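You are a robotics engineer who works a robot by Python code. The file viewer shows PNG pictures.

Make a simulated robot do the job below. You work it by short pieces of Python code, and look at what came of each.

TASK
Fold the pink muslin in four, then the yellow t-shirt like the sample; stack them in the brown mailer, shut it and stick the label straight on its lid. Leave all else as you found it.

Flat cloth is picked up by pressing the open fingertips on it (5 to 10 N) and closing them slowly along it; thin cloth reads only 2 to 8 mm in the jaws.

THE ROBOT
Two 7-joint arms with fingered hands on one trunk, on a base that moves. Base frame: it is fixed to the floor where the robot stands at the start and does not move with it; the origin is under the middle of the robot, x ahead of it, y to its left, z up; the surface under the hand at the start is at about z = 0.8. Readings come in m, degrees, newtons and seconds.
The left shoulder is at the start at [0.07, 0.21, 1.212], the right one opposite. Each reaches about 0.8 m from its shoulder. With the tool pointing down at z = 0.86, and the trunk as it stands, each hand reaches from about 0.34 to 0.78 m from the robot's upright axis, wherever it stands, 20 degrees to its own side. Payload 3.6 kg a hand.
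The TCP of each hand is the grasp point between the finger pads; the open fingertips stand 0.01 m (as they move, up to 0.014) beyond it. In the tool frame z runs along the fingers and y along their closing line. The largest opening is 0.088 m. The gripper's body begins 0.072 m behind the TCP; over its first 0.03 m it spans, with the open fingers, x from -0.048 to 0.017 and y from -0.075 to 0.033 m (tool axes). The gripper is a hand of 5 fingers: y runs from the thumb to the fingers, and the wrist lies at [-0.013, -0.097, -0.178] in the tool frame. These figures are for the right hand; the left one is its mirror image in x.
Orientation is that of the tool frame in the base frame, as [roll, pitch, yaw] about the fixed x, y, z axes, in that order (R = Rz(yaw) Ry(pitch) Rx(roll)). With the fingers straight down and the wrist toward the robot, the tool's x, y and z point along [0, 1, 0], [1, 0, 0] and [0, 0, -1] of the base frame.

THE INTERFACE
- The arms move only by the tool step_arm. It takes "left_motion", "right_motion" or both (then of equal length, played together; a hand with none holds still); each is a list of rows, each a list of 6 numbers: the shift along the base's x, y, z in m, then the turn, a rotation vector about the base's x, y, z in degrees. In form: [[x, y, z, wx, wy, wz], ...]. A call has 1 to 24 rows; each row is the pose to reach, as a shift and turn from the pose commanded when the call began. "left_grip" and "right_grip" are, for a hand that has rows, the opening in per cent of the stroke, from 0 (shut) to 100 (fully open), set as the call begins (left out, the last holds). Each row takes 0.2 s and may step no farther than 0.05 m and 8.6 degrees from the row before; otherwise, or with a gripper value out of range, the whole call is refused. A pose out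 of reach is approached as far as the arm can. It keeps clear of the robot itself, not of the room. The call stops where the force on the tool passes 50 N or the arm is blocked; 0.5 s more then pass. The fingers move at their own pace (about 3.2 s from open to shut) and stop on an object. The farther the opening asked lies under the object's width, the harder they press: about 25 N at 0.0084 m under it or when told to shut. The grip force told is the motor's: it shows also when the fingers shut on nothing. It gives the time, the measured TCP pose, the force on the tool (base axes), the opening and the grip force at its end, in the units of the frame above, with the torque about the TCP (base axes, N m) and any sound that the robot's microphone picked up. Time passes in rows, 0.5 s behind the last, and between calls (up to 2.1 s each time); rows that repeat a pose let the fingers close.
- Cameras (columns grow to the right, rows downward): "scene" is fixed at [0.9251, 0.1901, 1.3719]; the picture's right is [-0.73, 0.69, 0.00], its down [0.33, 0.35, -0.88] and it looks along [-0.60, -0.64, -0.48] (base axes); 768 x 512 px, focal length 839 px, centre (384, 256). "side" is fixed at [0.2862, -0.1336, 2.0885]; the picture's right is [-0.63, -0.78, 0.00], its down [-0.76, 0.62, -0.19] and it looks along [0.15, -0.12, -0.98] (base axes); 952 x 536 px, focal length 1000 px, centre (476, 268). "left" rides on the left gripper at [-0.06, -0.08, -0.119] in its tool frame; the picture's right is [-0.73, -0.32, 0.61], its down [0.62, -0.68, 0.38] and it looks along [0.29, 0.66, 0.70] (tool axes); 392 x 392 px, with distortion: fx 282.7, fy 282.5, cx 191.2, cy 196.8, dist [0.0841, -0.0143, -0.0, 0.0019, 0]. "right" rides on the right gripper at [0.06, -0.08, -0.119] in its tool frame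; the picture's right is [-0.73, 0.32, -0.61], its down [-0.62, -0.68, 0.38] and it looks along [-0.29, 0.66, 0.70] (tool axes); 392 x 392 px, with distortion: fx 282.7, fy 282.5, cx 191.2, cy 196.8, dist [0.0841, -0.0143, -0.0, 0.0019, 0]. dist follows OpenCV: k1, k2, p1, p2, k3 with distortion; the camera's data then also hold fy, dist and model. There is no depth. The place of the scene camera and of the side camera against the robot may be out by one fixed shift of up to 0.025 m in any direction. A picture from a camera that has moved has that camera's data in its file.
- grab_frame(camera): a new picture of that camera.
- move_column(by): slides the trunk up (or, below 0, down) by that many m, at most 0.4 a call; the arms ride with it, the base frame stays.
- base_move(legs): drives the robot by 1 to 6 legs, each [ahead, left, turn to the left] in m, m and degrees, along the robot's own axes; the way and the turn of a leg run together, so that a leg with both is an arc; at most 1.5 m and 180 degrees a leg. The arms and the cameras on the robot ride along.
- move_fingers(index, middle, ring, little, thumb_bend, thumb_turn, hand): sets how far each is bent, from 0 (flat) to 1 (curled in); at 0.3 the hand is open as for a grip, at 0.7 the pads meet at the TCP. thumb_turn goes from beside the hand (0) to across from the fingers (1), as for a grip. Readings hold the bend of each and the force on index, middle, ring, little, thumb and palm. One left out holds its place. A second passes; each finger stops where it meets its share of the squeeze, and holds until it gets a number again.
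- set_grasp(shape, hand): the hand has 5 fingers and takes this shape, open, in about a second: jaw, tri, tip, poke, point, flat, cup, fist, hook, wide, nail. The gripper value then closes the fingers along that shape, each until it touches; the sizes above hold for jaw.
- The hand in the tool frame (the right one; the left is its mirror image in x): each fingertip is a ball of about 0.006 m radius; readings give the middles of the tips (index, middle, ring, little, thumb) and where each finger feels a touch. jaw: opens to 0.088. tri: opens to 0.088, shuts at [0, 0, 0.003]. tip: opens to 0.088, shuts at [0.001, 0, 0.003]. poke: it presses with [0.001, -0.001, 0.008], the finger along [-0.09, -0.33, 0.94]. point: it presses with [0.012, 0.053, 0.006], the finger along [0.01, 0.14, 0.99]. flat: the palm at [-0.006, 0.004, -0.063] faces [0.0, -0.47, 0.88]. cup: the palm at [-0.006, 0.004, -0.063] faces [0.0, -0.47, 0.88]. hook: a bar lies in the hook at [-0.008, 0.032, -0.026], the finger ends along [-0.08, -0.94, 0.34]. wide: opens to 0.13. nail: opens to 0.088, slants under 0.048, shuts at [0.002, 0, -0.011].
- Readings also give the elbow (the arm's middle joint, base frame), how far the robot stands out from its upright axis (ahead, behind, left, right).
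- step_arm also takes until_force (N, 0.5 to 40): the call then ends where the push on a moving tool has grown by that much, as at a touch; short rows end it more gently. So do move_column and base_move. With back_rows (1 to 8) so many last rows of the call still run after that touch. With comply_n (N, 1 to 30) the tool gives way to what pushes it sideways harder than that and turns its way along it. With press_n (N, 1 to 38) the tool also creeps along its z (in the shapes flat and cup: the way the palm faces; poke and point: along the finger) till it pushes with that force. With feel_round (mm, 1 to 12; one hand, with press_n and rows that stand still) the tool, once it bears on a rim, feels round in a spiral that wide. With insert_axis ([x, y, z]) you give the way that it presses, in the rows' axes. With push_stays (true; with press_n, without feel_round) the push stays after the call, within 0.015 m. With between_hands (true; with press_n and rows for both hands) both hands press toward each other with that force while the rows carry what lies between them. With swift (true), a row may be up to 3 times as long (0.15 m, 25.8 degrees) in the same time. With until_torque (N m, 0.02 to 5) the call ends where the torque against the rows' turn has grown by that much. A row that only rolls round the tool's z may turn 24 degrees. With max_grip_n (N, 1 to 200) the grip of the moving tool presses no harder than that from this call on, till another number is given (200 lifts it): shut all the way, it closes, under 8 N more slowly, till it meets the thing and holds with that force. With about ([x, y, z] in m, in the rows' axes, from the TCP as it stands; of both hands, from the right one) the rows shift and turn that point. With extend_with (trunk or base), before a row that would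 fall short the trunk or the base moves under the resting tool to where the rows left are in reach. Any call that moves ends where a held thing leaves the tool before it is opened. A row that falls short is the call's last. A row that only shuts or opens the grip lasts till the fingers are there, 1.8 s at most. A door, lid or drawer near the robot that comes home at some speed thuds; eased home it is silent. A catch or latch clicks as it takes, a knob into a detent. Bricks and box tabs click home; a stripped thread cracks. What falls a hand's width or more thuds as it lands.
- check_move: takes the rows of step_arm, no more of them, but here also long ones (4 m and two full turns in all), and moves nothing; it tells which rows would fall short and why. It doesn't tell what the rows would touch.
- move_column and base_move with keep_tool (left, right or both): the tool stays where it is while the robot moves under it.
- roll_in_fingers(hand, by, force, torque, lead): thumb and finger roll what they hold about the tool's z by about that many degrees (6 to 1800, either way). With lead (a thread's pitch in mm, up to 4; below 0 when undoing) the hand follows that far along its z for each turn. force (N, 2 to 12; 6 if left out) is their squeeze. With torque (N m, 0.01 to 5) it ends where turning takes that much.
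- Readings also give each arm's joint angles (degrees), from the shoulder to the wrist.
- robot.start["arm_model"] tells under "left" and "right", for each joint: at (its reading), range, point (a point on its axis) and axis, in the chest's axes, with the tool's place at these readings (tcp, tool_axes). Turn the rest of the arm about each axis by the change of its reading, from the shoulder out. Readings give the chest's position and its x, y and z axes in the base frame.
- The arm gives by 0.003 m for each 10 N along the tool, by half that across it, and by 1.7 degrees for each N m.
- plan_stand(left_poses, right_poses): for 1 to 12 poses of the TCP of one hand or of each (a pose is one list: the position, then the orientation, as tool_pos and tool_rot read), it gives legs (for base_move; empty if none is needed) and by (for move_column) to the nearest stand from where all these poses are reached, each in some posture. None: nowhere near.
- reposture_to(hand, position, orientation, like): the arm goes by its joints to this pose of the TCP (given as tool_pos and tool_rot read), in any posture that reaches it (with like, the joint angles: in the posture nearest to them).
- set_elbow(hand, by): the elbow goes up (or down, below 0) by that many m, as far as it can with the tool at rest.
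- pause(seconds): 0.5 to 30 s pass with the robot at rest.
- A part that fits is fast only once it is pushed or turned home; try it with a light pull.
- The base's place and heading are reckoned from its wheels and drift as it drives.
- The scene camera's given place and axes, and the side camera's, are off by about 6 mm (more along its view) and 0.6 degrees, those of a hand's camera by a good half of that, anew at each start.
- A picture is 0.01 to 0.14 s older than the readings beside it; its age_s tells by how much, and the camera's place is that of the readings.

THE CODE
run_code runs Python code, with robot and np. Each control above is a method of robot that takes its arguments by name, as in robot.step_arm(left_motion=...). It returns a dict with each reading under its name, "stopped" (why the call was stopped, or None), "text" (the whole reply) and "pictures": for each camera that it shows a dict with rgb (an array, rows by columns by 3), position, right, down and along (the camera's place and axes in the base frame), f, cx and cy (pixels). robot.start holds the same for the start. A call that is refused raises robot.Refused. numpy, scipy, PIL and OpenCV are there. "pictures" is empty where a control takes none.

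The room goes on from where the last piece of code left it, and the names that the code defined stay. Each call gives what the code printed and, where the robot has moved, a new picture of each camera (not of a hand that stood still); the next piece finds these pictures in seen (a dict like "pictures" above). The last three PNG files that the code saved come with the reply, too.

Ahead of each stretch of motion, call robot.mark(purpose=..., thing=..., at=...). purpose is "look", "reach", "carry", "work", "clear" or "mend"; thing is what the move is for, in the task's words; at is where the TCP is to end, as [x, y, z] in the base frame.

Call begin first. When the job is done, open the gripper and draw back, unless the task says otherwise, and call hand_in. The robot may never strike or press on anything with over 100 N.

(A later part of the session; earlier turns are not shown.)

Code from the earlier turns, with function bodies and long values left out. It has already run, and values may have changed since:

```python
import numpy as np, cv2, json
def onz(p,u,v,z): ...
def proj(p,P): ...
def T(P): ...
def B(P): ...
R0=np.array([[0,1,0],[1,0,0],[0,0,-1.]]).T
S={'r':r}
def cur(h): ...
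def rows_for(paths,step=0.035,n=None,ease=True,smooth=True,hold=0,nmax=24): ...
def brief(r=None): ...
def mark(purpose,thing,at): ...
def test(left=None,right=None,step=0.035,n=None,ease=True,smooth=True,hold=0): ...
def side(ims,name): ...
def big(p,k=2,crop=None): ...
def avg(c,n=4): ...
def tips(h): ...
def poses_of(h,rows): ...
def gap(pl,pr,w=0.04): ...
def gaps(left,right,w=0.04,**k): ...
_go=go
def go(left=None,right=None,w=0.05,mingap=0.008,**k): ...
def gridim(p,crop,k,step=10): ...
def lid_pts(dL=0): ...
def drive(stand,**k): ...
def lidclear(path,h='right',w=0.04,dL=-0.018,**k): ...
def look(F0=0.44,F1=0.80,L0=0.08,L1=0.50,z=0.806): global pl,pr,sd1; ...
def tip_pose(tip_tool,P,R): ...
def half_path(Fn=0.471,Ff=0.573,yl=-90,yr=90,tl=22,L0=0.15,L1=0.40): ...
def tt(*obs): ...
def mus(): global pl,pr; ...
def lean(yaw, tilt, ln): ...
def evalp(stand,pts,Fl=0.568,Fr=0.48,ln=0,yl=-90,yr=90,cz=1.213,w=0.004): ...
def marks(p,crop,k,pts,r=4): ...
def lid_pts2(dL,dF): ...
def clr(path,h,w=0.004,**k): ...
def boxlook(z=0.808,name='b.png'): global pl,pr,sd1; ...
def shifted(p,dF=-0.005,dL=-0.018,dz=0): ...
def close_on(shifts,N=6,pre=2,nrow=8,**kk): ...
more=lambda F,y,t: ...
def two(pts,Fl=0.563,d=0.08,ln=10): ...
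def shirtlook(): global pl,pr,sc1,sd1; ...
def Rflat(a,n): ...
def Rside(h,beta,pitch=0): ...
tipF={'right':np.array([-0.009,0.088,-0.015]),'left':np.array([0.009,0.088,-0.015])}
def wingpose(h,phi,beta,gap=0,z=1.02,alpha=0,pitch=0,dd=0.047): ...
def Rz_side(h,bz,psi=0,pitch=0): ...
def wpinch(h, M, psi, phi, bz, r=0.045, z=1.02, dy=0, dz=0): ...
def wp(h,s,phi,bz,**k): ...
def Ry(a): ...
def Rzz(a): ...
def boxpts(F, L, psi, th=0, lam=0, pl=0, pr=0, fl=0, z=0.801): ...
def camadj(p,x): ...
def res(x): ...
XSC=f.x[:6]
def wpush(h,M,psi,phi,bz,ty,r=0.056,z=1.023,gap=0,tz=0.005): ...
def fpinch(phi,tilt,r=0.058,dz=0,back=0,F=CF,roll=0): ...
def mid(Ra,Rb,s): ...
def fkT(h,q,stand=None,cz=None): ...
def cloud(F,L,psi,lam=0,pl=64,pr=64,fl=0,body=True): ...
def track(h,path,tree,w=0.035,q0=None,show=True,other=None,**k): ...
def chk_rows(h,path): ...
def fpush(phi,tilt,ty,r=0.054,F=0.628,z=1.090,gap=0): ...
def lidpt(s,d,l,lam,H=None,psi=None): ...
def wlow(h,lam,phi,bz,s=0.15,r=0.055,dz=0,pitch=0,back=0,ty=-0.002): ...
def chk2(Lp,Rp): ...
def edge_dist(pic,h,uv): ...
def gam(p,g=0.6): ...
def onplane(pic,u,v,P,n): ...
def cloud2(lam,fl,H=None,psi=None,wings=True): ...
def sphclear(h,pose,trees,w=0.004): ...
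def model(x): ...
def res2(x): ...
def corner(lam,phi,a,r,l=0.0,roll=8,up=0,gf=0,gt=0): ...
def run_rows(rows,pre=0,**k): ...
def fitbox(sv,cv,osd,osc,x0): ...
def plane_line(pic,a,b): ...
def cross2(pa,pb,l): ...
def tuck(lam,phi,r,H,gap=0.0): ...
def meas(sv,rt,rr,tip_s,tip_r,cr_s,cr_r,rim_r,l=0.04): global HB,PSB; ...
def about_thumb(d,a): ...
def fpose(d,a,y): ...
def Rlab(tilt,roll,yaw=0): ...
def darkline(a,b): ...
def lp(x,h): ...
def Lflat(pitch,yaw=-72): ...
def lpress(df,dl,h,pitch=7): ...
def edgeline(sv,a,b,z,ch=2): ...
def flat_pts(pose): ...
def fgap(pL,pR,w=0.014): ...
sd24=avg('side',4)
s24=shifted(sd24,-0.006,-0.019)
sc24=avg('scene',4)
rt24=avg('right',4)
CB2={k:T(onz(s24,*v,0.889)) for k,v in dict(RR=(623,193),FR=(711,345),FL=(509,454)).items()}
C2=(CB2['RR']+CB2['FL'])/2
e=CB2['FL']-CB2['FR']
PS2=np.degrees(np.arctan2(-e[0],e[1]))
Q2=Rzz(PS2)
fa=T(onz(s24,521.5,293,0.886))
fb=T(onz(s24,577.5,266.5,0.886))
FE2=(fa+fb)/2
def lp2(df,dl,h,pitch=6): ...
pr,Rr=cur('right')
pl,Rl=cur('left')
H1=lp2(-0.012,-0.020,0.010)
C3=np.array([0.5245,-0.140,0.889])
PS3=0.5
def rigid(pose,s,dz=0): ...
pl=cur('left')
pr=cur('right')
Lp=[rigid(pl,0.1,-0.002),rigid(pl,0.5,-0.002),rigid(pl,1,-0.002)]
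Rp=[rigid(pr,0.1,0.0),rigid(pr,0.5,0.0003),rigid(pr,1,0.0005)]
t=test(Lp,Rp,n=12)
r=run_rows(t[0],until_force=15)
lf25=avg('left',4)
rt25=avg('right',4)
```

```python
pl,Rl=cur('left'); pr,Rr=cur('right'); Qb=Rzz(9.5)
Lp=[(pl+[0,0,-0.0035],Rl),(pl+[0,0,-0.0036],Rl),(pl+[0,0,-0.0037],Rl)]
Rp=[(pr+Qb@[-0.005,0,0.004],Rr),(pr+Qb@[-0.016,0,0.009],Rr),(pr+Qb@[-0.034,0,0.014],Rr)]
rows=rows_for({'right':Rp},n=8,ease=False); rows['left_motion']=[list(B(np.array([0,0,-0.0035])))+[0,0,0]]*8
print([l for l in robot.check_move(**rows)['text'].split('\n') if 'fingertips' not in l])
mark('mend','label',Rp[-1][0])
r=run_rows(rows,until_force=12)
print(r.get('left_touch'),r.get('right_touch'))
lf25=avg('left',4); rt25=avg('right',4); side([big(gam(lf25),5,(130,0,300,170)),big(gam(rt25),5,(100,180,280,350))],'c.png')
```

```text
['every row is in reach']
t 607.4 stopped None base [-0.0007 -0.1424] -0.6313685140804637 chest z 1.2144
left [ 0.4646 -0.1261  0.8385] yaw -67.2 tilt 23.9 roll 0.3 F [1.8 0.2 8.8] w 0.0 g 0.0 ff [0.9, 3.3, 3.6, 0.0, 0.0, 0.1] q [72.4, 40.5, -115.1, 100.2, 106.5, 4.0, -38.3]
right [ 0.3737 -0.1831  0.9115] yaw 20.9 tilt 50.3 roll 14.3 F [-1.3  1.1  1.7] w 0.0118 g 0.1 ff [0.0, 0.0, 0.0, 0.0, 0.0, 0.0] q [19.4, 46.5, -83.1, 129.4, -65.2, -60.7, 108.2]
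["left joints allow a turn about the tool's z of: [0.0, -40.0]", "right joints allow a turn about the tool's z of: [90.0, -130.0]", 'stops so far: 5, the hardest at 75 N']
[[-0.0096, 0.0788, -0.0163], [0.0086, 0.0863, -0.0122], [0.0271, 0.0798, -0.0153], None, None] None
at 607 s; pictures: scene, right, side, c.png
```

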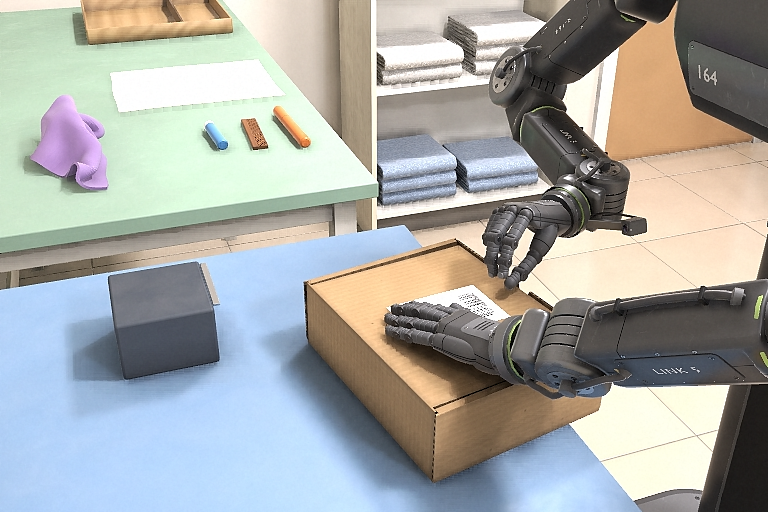

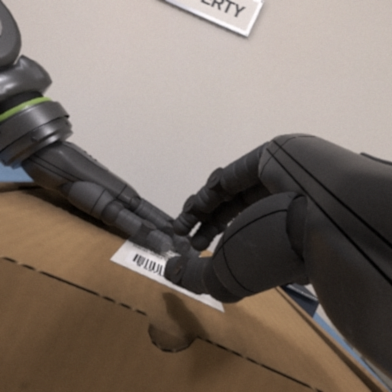

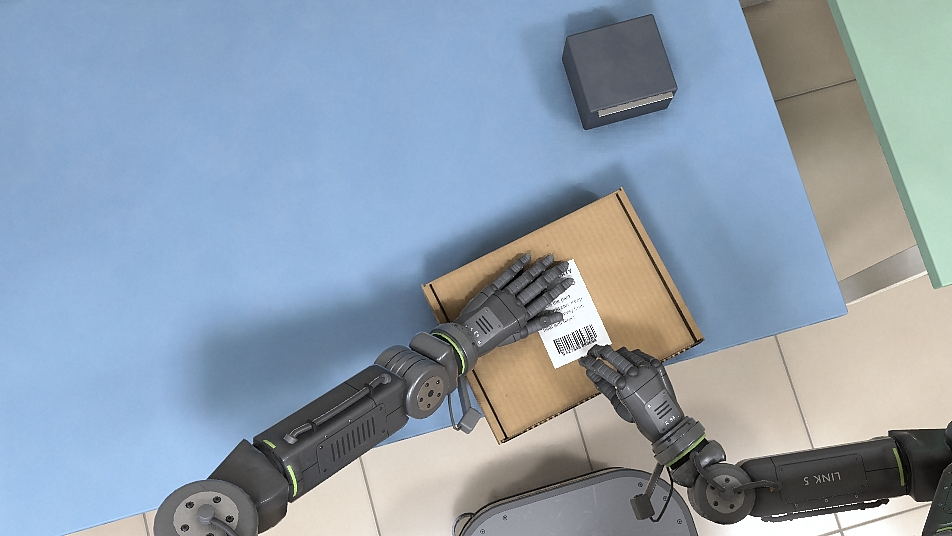

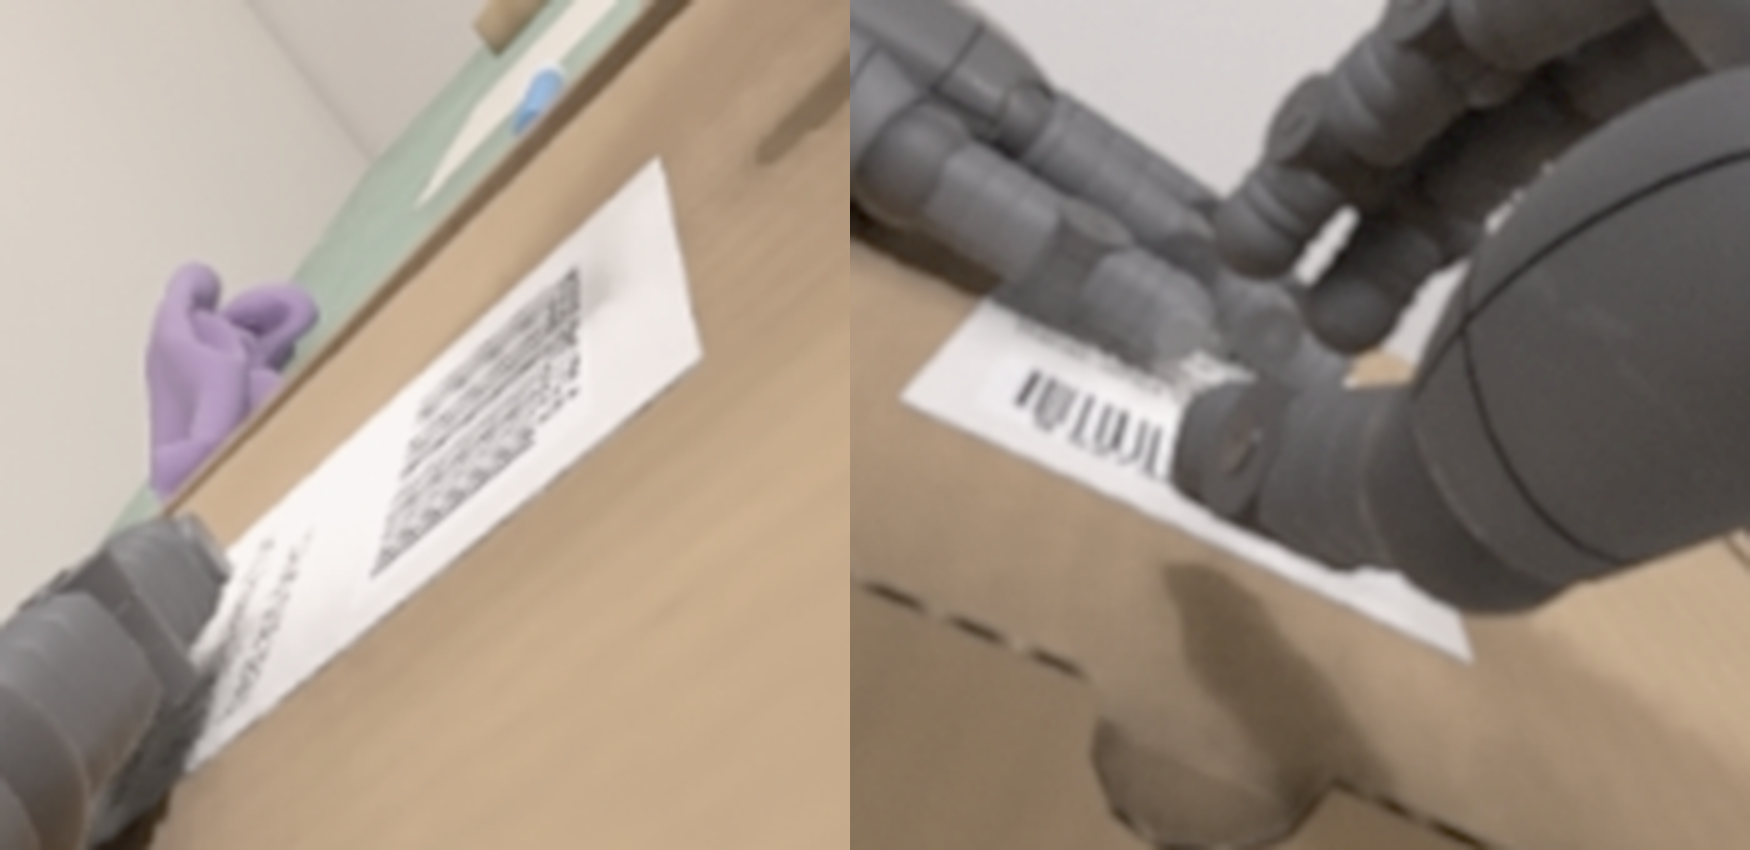

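```python
import inspect
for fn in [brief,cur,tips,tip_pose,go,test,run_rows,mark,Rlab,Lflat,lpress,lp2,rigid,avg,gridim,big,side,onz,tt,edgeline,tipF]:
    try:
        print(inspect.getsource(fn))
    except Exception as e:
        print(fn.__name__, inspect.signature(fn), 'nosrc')
brief()
```

```text
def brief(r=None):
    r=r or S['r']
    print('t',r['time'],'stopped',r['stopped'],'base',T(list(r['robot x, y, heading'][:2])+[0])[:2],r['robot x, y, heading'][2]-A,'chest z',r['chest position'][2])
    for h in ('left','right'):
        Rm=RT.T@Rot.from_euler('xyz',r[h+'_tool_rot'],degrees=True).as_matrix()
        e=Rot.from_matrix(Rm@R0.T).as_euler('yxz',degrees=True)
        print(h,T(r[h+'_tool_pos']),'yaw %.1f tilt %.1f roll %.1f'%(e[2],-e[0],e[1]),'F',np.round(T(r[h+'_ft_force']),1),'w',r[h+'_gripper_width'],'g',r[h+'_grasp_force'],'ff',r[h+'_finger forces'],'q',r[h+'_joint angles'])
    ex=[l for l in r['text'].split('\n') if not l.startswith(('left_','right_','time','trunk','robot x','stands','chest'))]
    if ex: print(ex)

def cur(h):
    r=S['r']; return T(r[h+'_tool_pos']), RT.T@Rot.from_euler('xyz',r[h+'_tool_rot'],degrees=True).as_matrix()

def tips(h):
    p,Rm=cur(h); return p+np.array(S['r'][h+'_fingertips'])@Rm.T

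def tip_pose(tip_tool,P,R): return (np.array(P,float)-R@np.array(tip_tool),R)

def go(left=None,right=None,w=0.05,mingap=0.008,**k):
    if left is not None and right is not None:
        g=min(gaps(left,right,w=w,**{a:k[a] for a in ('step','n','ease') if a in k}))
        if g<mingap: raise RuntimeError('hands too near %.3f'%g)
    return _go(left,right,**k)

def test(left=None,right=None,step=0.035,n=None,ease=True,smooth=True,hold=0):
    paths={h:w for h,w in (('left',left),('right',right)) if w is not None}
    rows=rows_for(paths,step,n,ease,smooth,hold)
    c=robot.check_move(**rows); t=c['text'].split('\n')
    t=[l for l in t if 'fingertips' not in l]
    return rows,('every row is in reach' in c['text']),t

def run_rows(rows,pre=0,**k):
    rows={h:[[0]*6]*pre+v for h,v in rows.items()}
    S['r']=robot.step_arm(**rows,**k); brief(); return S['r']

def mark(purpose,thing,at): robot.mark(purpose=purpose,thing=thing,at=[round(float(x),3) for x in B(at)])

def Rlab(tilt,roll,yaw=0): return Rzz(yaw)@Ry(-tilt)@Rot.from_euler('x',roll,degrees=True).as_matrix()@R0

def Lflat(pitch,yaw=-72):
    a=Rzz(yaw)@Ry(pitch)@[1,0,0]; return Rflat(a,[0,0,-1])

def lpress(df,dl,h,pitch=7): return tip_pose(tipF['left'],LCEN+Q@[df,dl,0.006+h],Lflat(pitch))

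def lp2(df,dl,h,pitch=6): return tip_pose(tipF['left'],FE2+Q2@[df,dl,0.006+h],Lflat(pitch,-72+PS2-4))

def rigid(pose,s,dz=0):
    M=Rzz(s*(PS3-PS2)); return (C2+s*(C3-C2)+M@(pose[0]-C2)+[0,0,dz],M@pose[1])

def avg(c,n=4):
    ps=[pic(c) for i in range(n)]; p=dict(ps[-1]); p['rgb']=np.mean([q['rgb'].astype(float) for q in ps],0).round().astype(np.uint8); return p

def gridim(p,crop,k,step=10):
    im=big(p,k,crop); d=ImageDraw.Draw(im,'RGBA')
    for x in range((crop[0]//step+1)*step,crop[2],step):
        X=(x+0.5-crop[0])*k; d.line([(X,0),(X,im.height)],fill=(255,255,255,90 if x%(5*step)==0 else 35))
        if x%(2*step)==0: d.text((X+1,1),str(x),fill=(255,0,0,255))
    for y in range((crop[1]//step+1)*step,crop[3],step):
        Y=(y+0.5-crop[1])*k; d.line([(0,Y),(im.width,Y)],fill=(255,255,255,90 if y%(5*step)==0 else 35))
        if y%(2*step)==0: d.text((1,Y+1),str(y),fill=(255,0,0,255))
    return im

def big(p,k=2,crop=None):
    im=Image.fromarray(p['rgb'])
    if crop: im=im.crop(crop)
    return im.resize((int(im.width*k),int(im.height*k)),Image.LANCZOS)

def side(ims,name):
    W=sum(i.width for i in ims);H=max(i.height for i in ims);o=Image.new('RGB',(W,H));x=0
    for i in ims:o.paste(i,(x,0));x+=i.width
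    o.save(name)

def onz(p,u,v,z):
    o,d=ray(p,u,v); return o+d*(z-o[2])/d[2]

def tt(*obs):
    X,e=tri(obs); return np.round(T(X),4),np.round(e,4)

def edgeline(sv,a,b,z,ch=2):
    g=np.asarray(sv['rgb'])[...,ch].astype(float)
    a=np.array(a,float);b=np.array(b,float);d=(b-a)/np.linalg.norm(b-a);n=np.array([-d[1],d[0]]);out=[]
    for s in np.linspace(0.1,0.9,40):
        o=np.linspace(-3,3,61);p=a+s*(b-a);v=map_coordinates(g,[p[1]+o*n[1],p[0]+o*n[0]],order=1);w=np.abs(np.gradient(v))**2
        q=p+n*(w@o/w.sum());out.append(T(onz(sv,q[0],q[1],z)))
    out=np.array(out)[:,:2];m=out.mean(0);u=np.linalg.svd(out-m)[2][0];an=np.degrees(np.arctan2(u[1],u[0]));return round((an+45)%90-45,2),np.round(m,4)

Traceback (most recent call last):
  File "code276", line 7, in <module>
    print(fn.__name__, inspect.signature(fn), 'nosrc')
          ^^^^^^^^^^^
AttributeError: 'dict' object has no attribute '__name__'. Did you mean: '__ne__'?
at 607 s; pictures: none, as the robot has not moved
```

```python
brief()
print(tipF, PS2, PS3, C2, C3, FE2)
sv=shifted(avg('side'),-0.006,-0.019); sc=camadj(avg('scene'),XSC); rc=avg('right'); lc=avg('left')
gridim(sv,(380,130,780,500),2.6).save('a.png')
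big(sc,1.5).save('b.png')
side([big(lc,2),big(rc,2)],'c.png')
print(np.round(tips('left'),4)); print(np.round(tips('right'),4))
```

```text
t 607.4 stopped None base [-0.0007 -0.1424] -0.6313685140804637 chest z 1.2144
left [ 0.4646 -0.1261  0.8385] yaw -67.2 tilt 23.9 roll 0.3 F [1.8 0.2 8.8] w 0.0 g 0.0 ff [0.9, 3.3, 3.6, 0.0, 0.0, 0.1] q [72.4, 40.5, -115.1, 100.2, 106.5, 4.0, -38.3]
right [ 0.3737 -0.1831  0.9115] yaw 20.9 tilt 50.3 roll 14.3 F [-1.3  1.1  1.7] w 0.0118 g 0.1 ff [0.0, 0.0, 0.0, 0.0, 0.0, 0.0] q [19.4, 46.5, -83.1, 129.4, -65.2, -60.7, 108.2]
["left joints allow a turn about the tool's z of: [0.0, -40.0]", "right joints allow a turn about the tool's z of: [90.0, -130.0]", 'stops so far: 5, the hardest at 75 N']
{'right': array([-0.009,  0.088, -0.015]), 'left': array([ 0.009,  0.088, -0.015])} 12.216286270320861 0.5 [ 0.4387 -0.1789  0.889 ] [ 0.5245 -0.14    0.889 ] [ 0.4928 -0.1726  0.886 ]
[[ 0.4808 -0.1908  0.8895]
 [ 0.5018 -0.1916  0.8889]
 [ 0.5149 -0.176   0.8882]
 [ 0.5253 -0.1508  0.8921]
 [ 0.4438 -0.1642  0.8949]]
[[ 0.3807 -0.1751  0.9198]
 [ 0.3856 -0.1876  0.9157]
 [ 0.3468 -0.2213  0.9304]
 [ 0.3447 -0.2328  0.93  ]
 [ 0.3673 -0.1827  0.8996]]
at 607 s; pictures: a.png, b.png, c.png
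```

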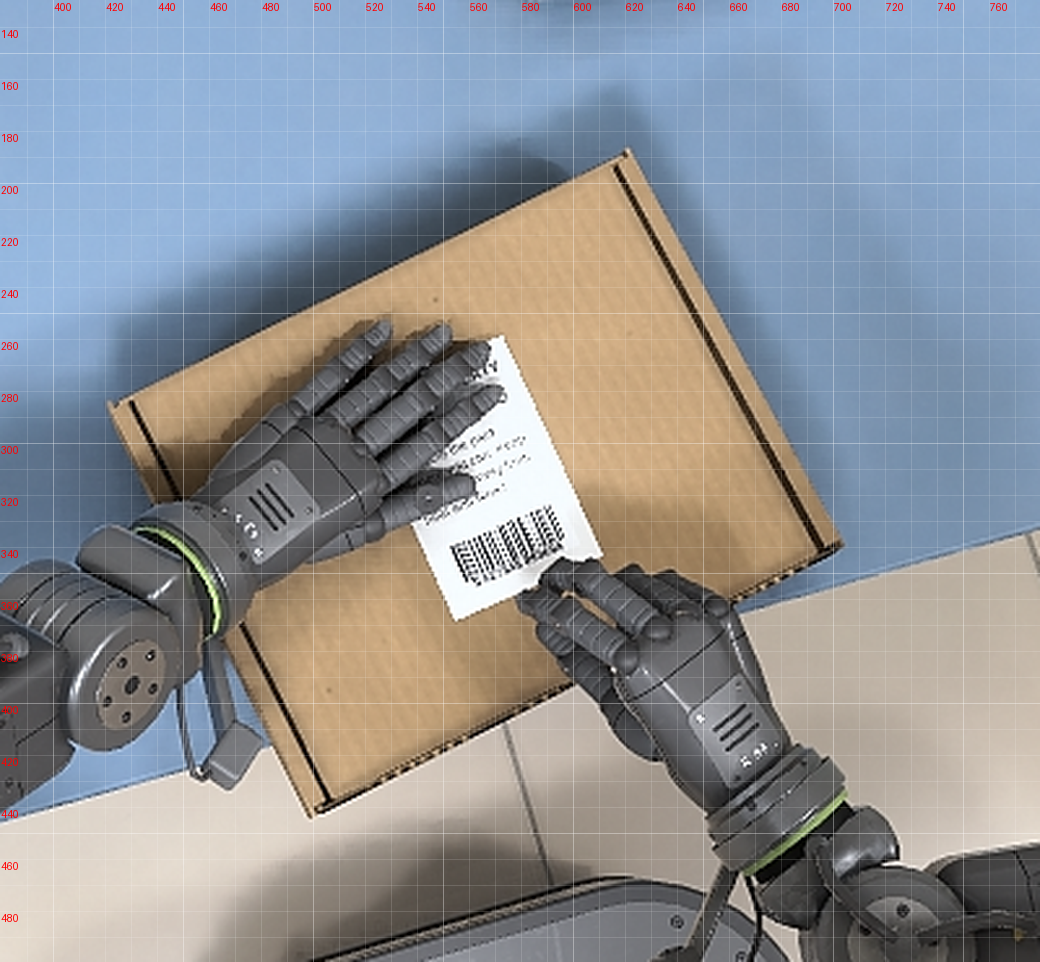

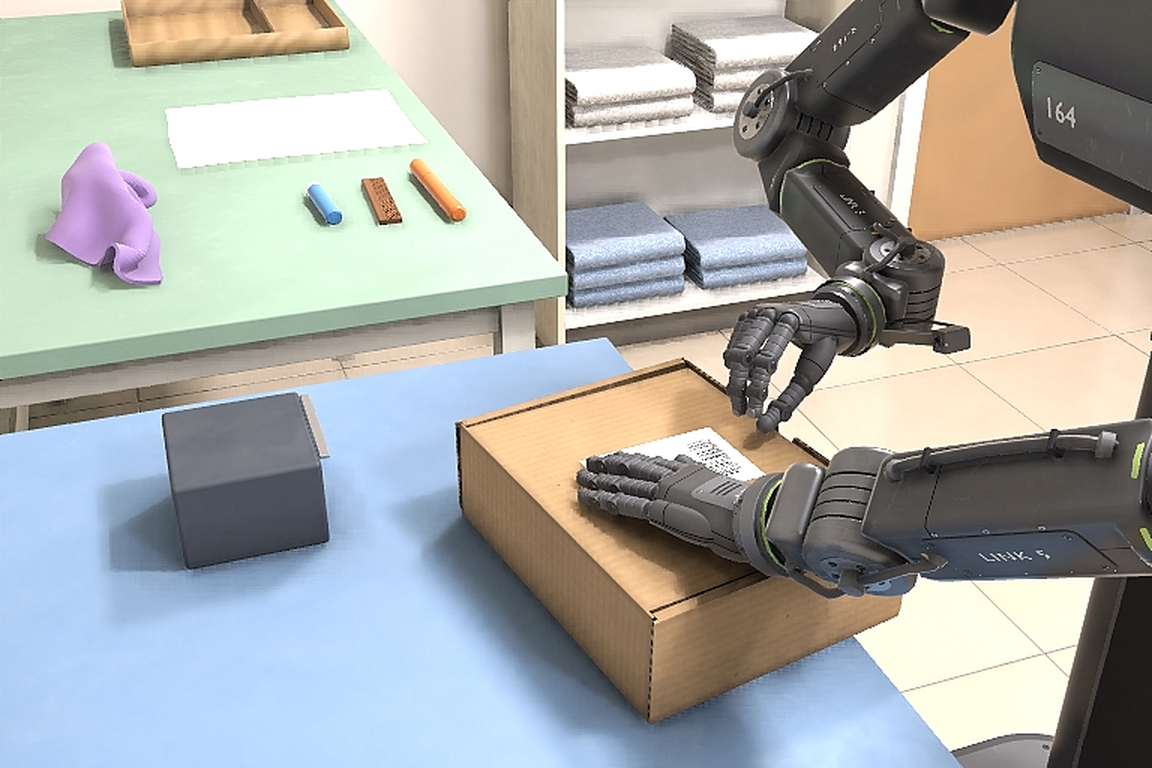

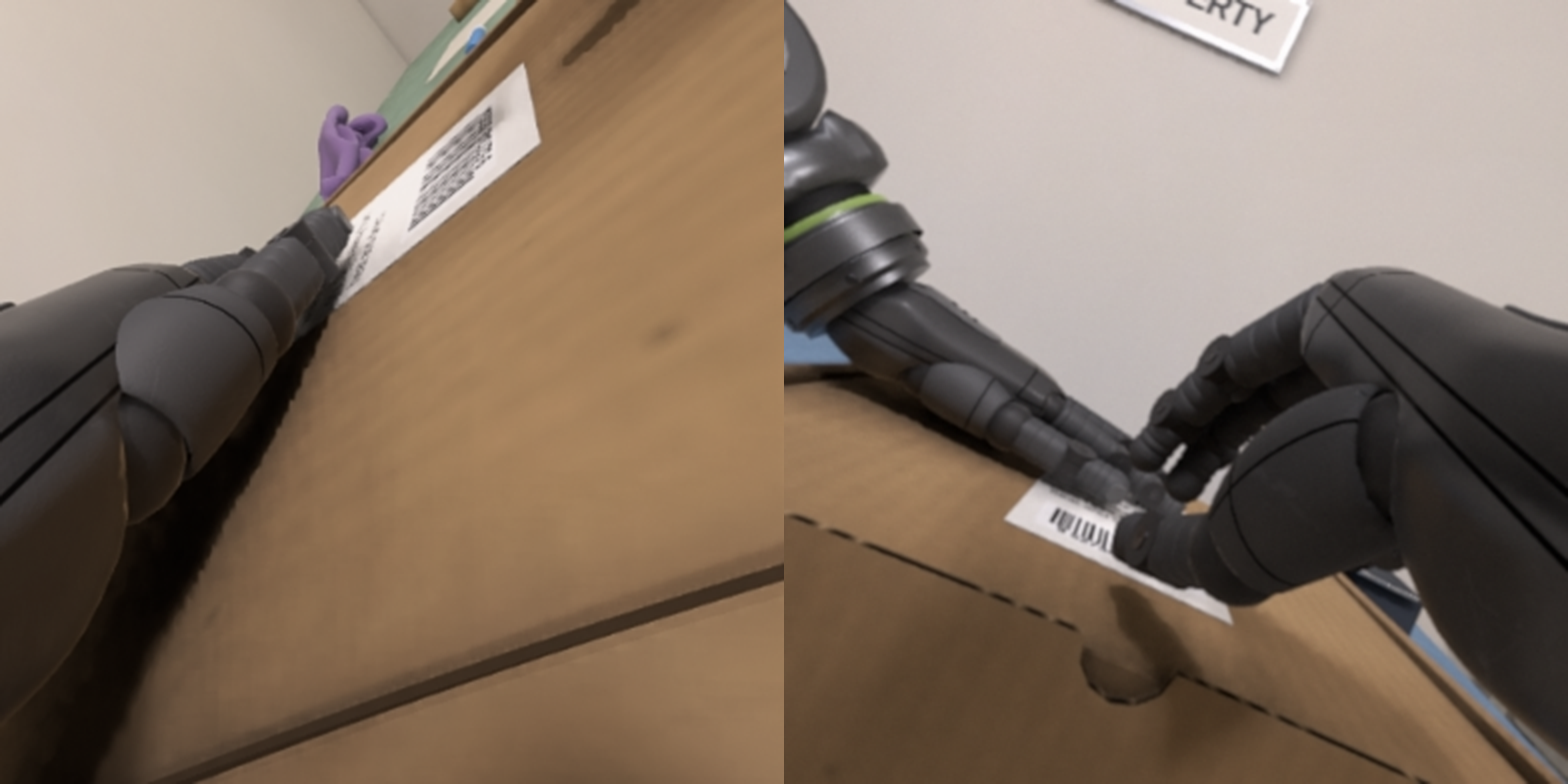

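```python
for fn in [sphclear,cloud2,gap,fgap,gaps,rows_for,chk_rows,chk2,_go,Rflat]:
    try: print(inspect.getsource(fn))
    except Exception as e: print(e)
cs={'RR':(621,187),'FR':(704,339),'FL':(500,443),'RL':(421,287)}
cp={k:T(onz(sv,*v,0.889)) for k,v in cs.items()}
print({k:np.round(v,4) for k,v in cp.items()}, np.mean(list(cp.values()),0))
print(edgeline(sv,(421,287),(621,187),0.889,0),edgeline(sv,(621,187),(704,339),0.889,2))
for k,v in {'fr':(573,259),'nr':(611,343),'nl':(555,368)}.items(): print(k,np.round(T(onz(sv,*v,0.884)),4))
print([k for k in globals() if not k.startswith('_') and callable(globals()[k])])
```

```text
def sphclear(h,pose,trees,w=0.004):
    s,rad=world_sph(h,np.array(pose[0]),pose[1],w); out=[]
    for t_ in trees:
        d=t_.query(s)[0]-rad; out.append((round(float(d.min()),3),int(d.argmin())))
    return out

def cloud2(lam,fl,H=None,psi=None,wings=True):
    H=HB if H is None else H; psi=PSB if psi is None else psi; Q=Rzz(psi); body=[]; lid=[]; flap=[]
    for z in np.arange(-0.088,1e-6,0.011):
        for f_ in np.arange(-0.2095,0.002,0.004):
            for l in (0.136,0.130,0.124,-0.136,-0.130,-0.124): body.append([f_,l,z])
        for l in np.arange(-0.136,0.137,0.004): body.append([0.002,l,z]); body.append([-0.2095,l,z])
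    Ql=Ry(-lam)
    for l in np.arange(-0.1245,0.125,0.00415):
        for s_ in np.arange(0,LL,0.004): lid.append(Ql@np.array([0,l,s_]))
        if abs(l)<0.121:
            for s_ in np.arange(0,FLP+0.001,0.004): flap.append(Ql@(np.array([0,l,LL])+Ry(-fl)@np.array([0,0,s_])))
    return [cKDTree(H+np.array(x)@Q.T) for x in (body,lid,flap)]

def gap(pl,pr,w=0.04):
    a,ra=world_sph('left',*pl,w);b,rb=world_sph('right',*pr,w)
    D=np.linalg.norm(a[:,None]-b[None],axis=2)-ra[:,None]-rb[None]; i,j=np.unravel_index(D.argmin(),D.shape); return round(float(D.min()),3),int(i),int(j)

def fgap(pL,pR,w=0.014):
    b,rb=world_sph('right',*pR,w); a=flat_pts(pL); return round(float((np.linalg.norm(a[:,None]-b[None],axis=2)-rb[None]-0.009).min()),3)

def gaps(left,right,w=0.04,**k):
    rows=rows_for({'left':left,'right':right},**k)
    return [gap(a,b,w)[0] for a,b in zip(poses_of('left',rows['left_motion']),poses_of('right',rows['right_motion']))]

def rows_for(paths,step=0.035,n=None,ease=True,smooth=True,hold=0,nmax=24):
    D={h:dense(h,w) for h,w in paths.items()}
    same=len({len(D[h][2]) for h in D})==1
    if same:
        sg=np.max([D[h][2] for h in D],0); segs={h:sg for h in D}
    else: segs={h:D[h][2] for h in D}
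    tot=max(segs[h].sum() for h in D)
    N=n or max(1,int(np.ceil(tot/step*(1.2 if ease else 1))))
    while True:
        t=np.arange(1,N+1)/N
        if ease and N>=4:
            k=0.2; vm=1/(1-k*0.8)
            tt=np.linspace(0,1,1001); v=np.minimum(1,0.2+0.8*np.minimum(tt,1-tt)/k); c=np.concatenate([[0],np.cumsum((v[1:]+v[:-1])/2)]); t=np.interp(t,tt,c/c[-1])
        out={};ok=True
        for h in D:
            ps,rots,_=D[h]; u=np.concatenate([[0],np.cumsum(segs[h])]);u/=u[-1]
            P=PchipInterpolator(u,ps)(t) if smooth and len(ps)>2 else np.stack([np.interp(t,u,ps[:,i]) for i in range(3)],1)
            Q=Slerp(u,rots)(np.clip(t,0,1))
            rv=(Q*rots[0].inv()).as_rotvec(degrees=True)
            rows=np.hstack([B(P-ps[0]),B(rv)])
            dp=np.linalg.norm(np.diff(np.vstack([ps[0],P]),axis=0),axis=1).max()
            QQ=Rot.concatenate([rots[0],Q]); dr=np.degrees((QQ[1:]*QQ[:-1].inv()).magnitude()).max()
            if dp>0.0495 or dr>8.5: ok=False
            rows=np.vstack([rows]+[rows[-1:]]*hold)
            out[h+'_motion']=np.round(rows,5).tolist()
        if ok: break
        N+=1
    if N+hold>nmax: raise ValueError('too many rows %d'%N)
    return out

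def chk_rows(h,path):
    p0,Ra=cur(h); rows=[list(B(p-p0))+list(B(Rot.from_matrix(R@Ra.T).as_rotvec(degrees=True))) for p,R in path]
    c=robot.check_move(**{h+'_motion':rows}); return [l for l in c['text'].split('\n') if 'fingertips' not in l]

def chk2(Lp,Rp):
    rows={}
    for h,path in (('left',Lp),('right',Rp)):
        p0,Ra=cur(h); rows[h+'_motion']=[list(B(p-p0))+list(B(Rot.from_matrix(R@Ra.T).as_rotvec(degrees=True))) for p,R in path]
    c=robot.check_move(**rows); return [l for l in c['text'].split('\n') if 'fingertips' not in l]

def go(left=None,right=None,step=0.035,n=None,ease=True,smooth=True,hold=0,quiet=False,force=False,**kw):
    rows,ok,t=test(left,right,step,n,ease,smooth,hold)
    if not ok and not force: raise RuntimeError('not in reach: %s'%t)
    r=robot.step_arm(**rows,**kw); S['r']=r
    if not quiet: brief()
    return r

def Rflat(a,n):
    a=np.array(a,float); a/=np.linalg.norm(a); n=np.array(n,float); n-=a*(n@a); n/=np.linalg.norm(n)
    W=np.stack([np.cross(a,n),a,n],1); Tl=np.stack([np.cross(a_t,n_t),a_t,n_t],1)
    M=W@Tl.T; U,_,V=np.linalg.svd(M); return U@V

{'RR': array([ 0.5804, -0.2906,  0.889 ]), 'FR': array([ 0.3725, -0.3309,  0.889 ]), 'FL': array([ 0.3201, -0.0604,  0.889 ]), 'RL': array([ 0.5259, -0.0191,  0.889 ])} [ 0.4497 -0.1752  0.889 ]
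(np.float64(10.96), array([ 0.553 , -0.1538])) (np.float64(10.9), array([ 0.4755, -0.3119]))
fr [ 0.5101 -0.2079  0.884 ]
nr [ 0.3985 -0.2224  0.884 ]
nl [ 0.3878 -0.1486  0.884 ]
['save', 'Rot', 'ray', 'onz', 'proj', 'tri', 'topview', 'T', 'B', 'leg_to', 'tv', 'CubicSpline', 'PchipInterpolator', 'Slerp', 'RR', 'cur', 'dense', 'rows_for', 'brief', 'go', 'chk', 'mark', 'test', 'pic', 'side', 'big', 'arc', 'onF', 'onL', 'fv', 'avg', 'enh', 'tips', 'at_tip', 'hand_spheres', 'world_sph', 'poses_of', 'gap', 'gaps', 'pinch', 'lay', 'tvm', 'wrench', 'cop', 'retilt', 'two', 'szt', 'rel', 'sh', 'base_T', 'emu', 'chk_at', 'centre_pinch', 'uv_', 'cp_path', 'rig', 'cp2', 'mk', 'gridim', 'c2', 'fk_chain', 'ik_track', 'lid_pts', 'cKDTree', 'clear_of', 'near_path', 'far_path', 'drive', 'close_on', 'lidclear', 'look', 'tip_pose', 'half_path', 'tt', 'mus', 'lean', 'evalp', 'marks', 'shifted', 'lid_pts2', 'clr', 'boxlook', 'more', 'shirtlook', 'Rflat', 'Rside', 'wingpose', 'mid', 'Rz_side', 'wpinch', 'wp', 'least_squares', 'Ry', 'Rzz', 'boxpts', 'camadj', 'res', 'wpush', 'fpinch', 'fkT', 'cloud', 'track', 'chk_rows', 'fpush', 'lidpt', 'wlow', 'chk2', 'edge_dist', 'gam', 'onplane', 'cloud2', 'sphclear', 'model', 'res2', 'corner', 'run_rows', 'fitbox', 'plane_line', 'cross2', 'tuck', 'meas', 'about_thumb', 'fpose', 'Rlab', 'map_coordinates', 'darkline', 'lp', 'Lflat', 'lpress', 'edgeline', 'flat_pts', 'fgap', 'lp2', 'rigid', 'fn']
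at 607 s; pictures: none, as the robot has not moved
```

```python
print(R0)
print(S['r']['right_fingertips'])
print([k for k in S['r'] if k.startswith('right')])
print(S['r']['right_finger bends'] if 'right_finger bends' in S['r'] else '')
big(sc,4,(440,160,700,340)).save('a.png')
```

```text
[[ 0.  1.  0.]
 [ 1.  0.  0.]
 [ 0.  0. -1.]]
[[0.0069, 0.0113, 0.0029], [-0.0071, 0.0108, 0.0034], [-0.0207, -0.0057, -0.0456], [-0.0304, -0.0079, -0.0516], [-0.0004, -0.0131, 0.0033]]
['right_tool_pos', 'right_tool_rot', 'right_ft_force', 'right_wrist_torque', 'right_gripper_width', 'right_grasp_force', 'right_shape', 'right_bend', 'right_finger forces', 'right_fingertips', 'right_joint angles', 'right_elbow', "right joints allow a turn about the tool's z of"]
at 607 s; pictures: a.png
```

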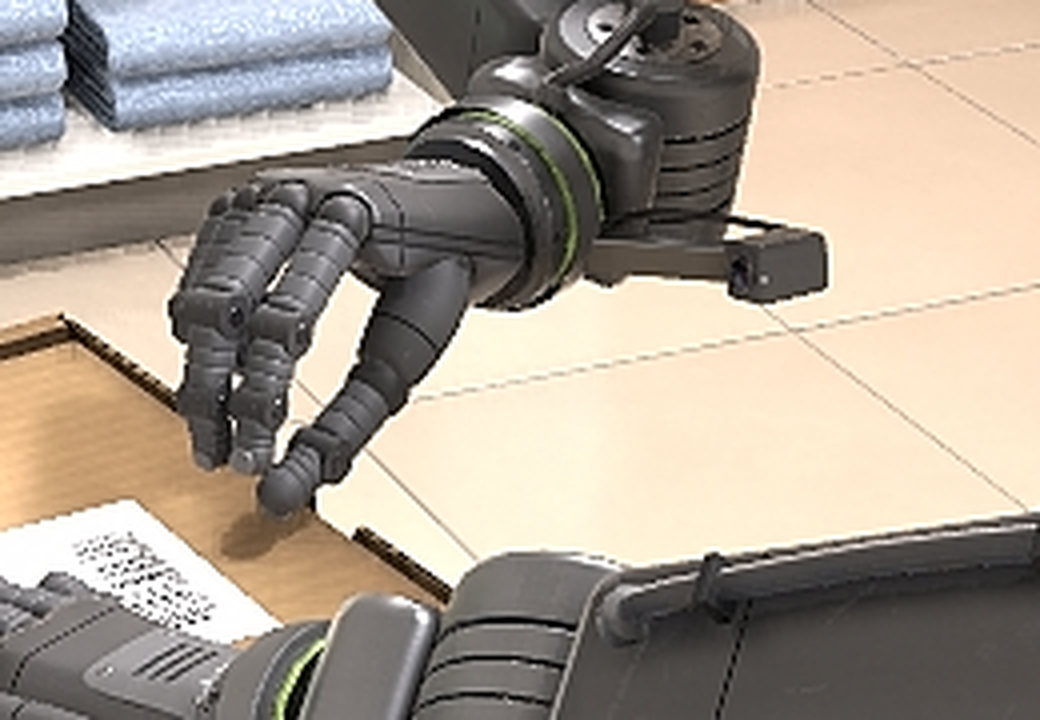

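```python
C2=np.array([0.4497,-0.1752,0.889]); PS2=10.9; C3=np.array([0.5245,-0.139,0.889]); PS3=0.0
tipR=np.mean(np.array(S['r']['right_fingertips'])[:2],0)
def wallpose(C,psi,gapw,yb,z,R):
    Qb=Rzz(psi); return tip_pose(tipR,C*[1,1,0]+Qb@[-0.1055-0.0065-gapw,yb,0]+[0,0,z],R)
p0,Rr=cur('right')
for tp in tips('right')[[0,1,4]]: print(np.round(proj(sv,B(tp)),1))
pl=cur('left'); print('left cam',np.round(pl[0]+pl[1]@[-0.06,-0.08,-0.119],3),'flange',np.round(pl[0]+pl[1]@[0.013,-0.064,-0.134],3))
for name,R1,R2 in [('same',Rr,Rzz(-8)@Rr),('r0',Rlab(48,0,11),Rlab(48,0,0)),('r8',Rlab(48,8,9),Rlab(48,8,-1)),('r14',Rlab(48,14,6),Rlab(48,14,-4)),('t42',Rlab(42,10,8),Rlab(42,10,-2))]:
    a=wallpose(C2,PS2,0.008,-0.012,0.865,R1); e=wallpose(C3,PS3,0,-0.012,0.865,R2)
    w1=(np.array([0.338,-0.202,0.914]),mid(Rr,R1,0.5)); w2=(a[0]+[-0.003,0,0.034],mid(Rr,R1,0.85))
    tw=np.array(S['r']['right_fingertips'])@R1.T@Rzz(PS2)
    print(name,np.round(a[0],3),np.round(e[0],3),'tips u',np.round(tw[[0,1,4],0],4),'z',np.round(tw[[0,1,4],2],4),chk_rows('right',[w1,w2,a,e]),'gap',fgap(pl,e))
```

```text
[580.9 365. ]
[589.5 358.5]
[588.6 375.7]
left cam [ 0.362 -0.038  0.915] flange [ 0.432 -0.017  0.935]
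same [ 0.325 -0.211  0.859] [ 0.403 -0.151  0.859] tips u [ 0.0084  0.0108 -0.0062] z [ 0.0083  0.0042 -0.0119] ['every row is in reach'] gap 0.02
r0 [ 0.325 -0.211  0.859] [ 0.403 -0.151  0.859] tips u [ 0.0097  0.0098 -0.0063] z [ 0.0065  0.0058 -0.0119] ['every row is in reach'] gap 0.018
r8 [ 0.325 -0.212  0.859] [ 0.403 -0.151  0.859] tips u [ 0.0092  0.0102 -0.0063] z [ 0.0071  0.0051 -0.012 ] ['every row is in reach'] gap 0.019
r14 [ 0.325 -0.211  0.859] [ 0.403 -0.151  0.859] tips u [ 0.009   0.0104 -0.0063] z [ 0.0076  0.0047 -0.0119] ['every row is in reach'] gap 0.019
t42 [ 0.324 -0.212  0.86 ] [ 0.402 -0.151  0.86 ] tips u [ 0.0099  0.0108 -0.0075] z [ 0.0063  0.0038 -0.0112] ['every row is in reach'] gap 0.017
at 607 s; pictures: scene, side
```

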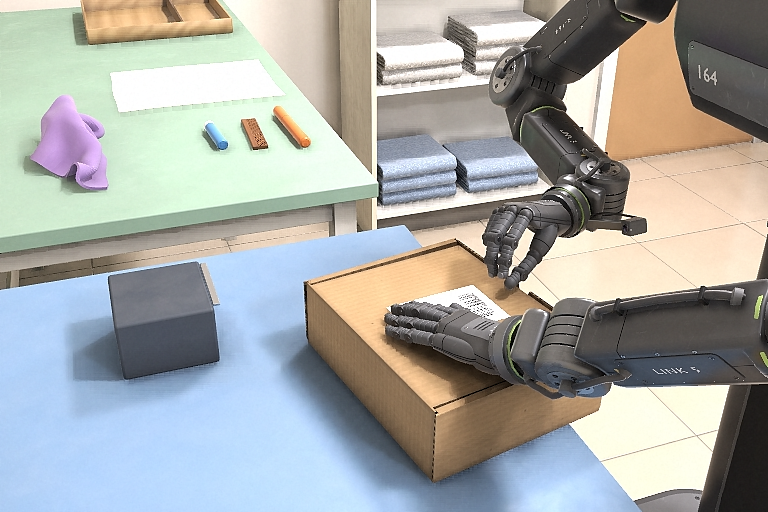

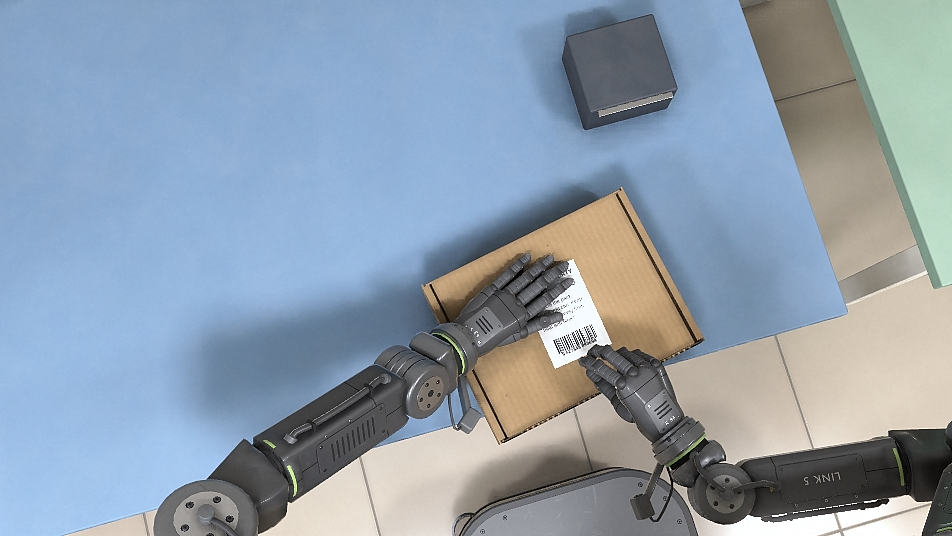

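```python
R1=Rlab(48,8,9); R2=Rlab(48,8,-1)
a=wallpose(C2,PS2,0.007,-0.012,0.865,R1)
w1=(np.array([0.336,-0.202,0.9145]),mid(Rr,R1,0.5)); w2=(a[0]+[-0.004,0,0.034],mid(Rr,R1,0.85))
rows,ok,t=test(None,[w1,w2,a],step=0.02); print(ok,len(rows['right_motion']))
for p,R in poses_of('right',rows['right_motion']):
    tp=p+np.array(S['r']['right_fingertips'])[[0,1,4]]@R.T
    print(np.round(((tp-C2)@Rzz(PS2))[:,0]+0.1055,3),np.round(tp[:,2]-0.889,3))
mark('work','label',cur('left')[0])
S['r']=robot.step_arm(left_motion=[[0]*6]*2,press_n=5,push_stays=True); brief()
```

```text
True 7
[0.028 0.03  0.013] [0.032 0.028 0.012]
[ 0.011  0.013 -0.004] [0.033 0.03  0.013]
[-0.003 -0.001 -0.018] [0.033 0.03  0.013]
[-0.016 -0.014 -0.031] [0.02  0.018 0.001]
[-0.018 -0.017 -0.033] [ 0.003  0.001 -0.016]
[-0.016 -0.015 -0.032] [-0.014 -0.016 -0.033]
[-0.014 -0.013 -0.03 ] [-0.023 -0.025 -0.042]
t 608.4 stopped None base [-0.0007 -0.1424] -0.6313685140804637 chest z 1.2143
left [ 0.4641 -0.1258  0.8379] yaw -67.2 tilt 23.6 roll 0.1 F [1.5 0.2 5.9] w 0.0 g 0.0 ff [1.1, 3.8, 0.1, 0.0, 0.0, 0.0] q [73.2, 40.2, -116.0, 100.3, 107.2, 4.2, -38.3]
right [ 0.3739 -0.183   0.9116] yaw 20.8 tilt 50.3 roll 14.3 F [-1.6  1.1  1.9] w 0.0118 g 0.1 ff [0.0, 0.0, 0.0, 0.1, 0.0, 0.1] q [19.4, 46.5, -83.1, 129.5, -65.2, -60.7, 108.2]
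["left joints allow a turn about the tool's z of: [0.0, -40.0]", 'stops so far: 5, the hardest at 75 N']
at 608 s; pictures: scene, side
```

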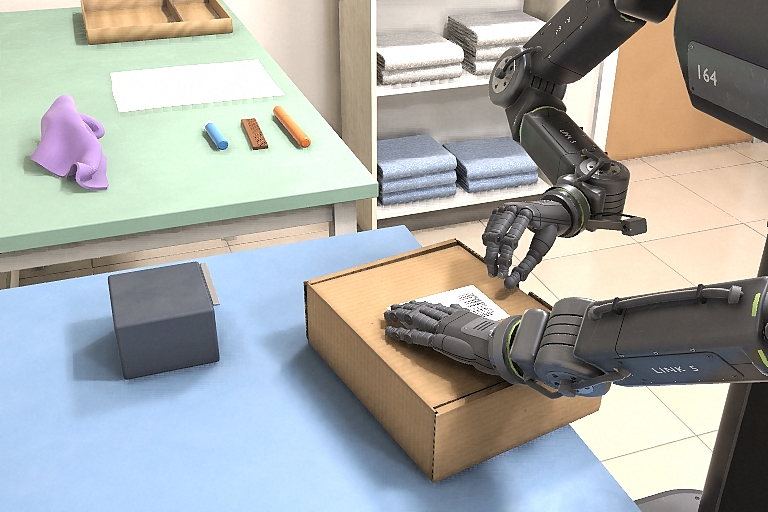

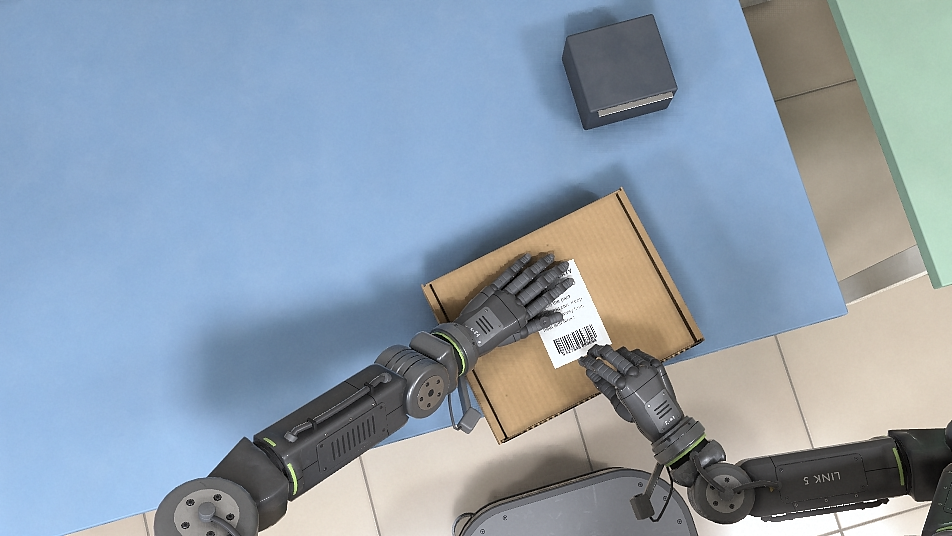

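```python
mark('mend','brown mailer',a[0])
go(None,[w1,w2,a],step=0.02)
print(np.round(tips('right'),4))
sv=shifted(avg('side'),-0.006,-0.019); rc=avg('right')
side([gridim(sv,(400,150,760,480),2.2),big(rc,1.9)],'a.png')
```

```text
t 610.6 stopped None base [-0.0008 -0.1424] -0.6313685140804637 chest z 1.2142
left [ 0.4642 -0.1258  0.839 ] yaw -67.2 tilt 23.5 roll 0.0 F [1.8 0.6 5.6] w 0.0 g 0.1 ff [1.0, 3.0, 0.4, 0.0, 0.0, 0.0] q [73.5, 40.2, -116.3, 100.3, 107.4, 4.1, -38.2]
right [ 0.3251 -0.2118  0.859 ] yaw 15.3 tilt 48.3 roll 5.5 F [-3.2 -0.2  2.9] w 0.0112 g 0.0 ff [0.0, 1.8, 0.0, 0.1, 0.0, 0.0] q [8.7, 46.7, -84.9, 125.1, -76.7, -67.5, 105.1]
["right joints allow a turn about the tool's z of: [100.0, -240.0]", 'stops so far: 5, the hardest at 75 N']
[[ 0.3328 -0.2033  0.8661]
 [ 0.3365 -0.2166  0.8641]
 [ 0.2947 -0.2441  0.883 ]
 [ 0.2915 -0.2552  0.8844]
 [ 0.3198 -0.2119  0.8479]]
at 611 s; pictures: scene, right, side, a.png
```

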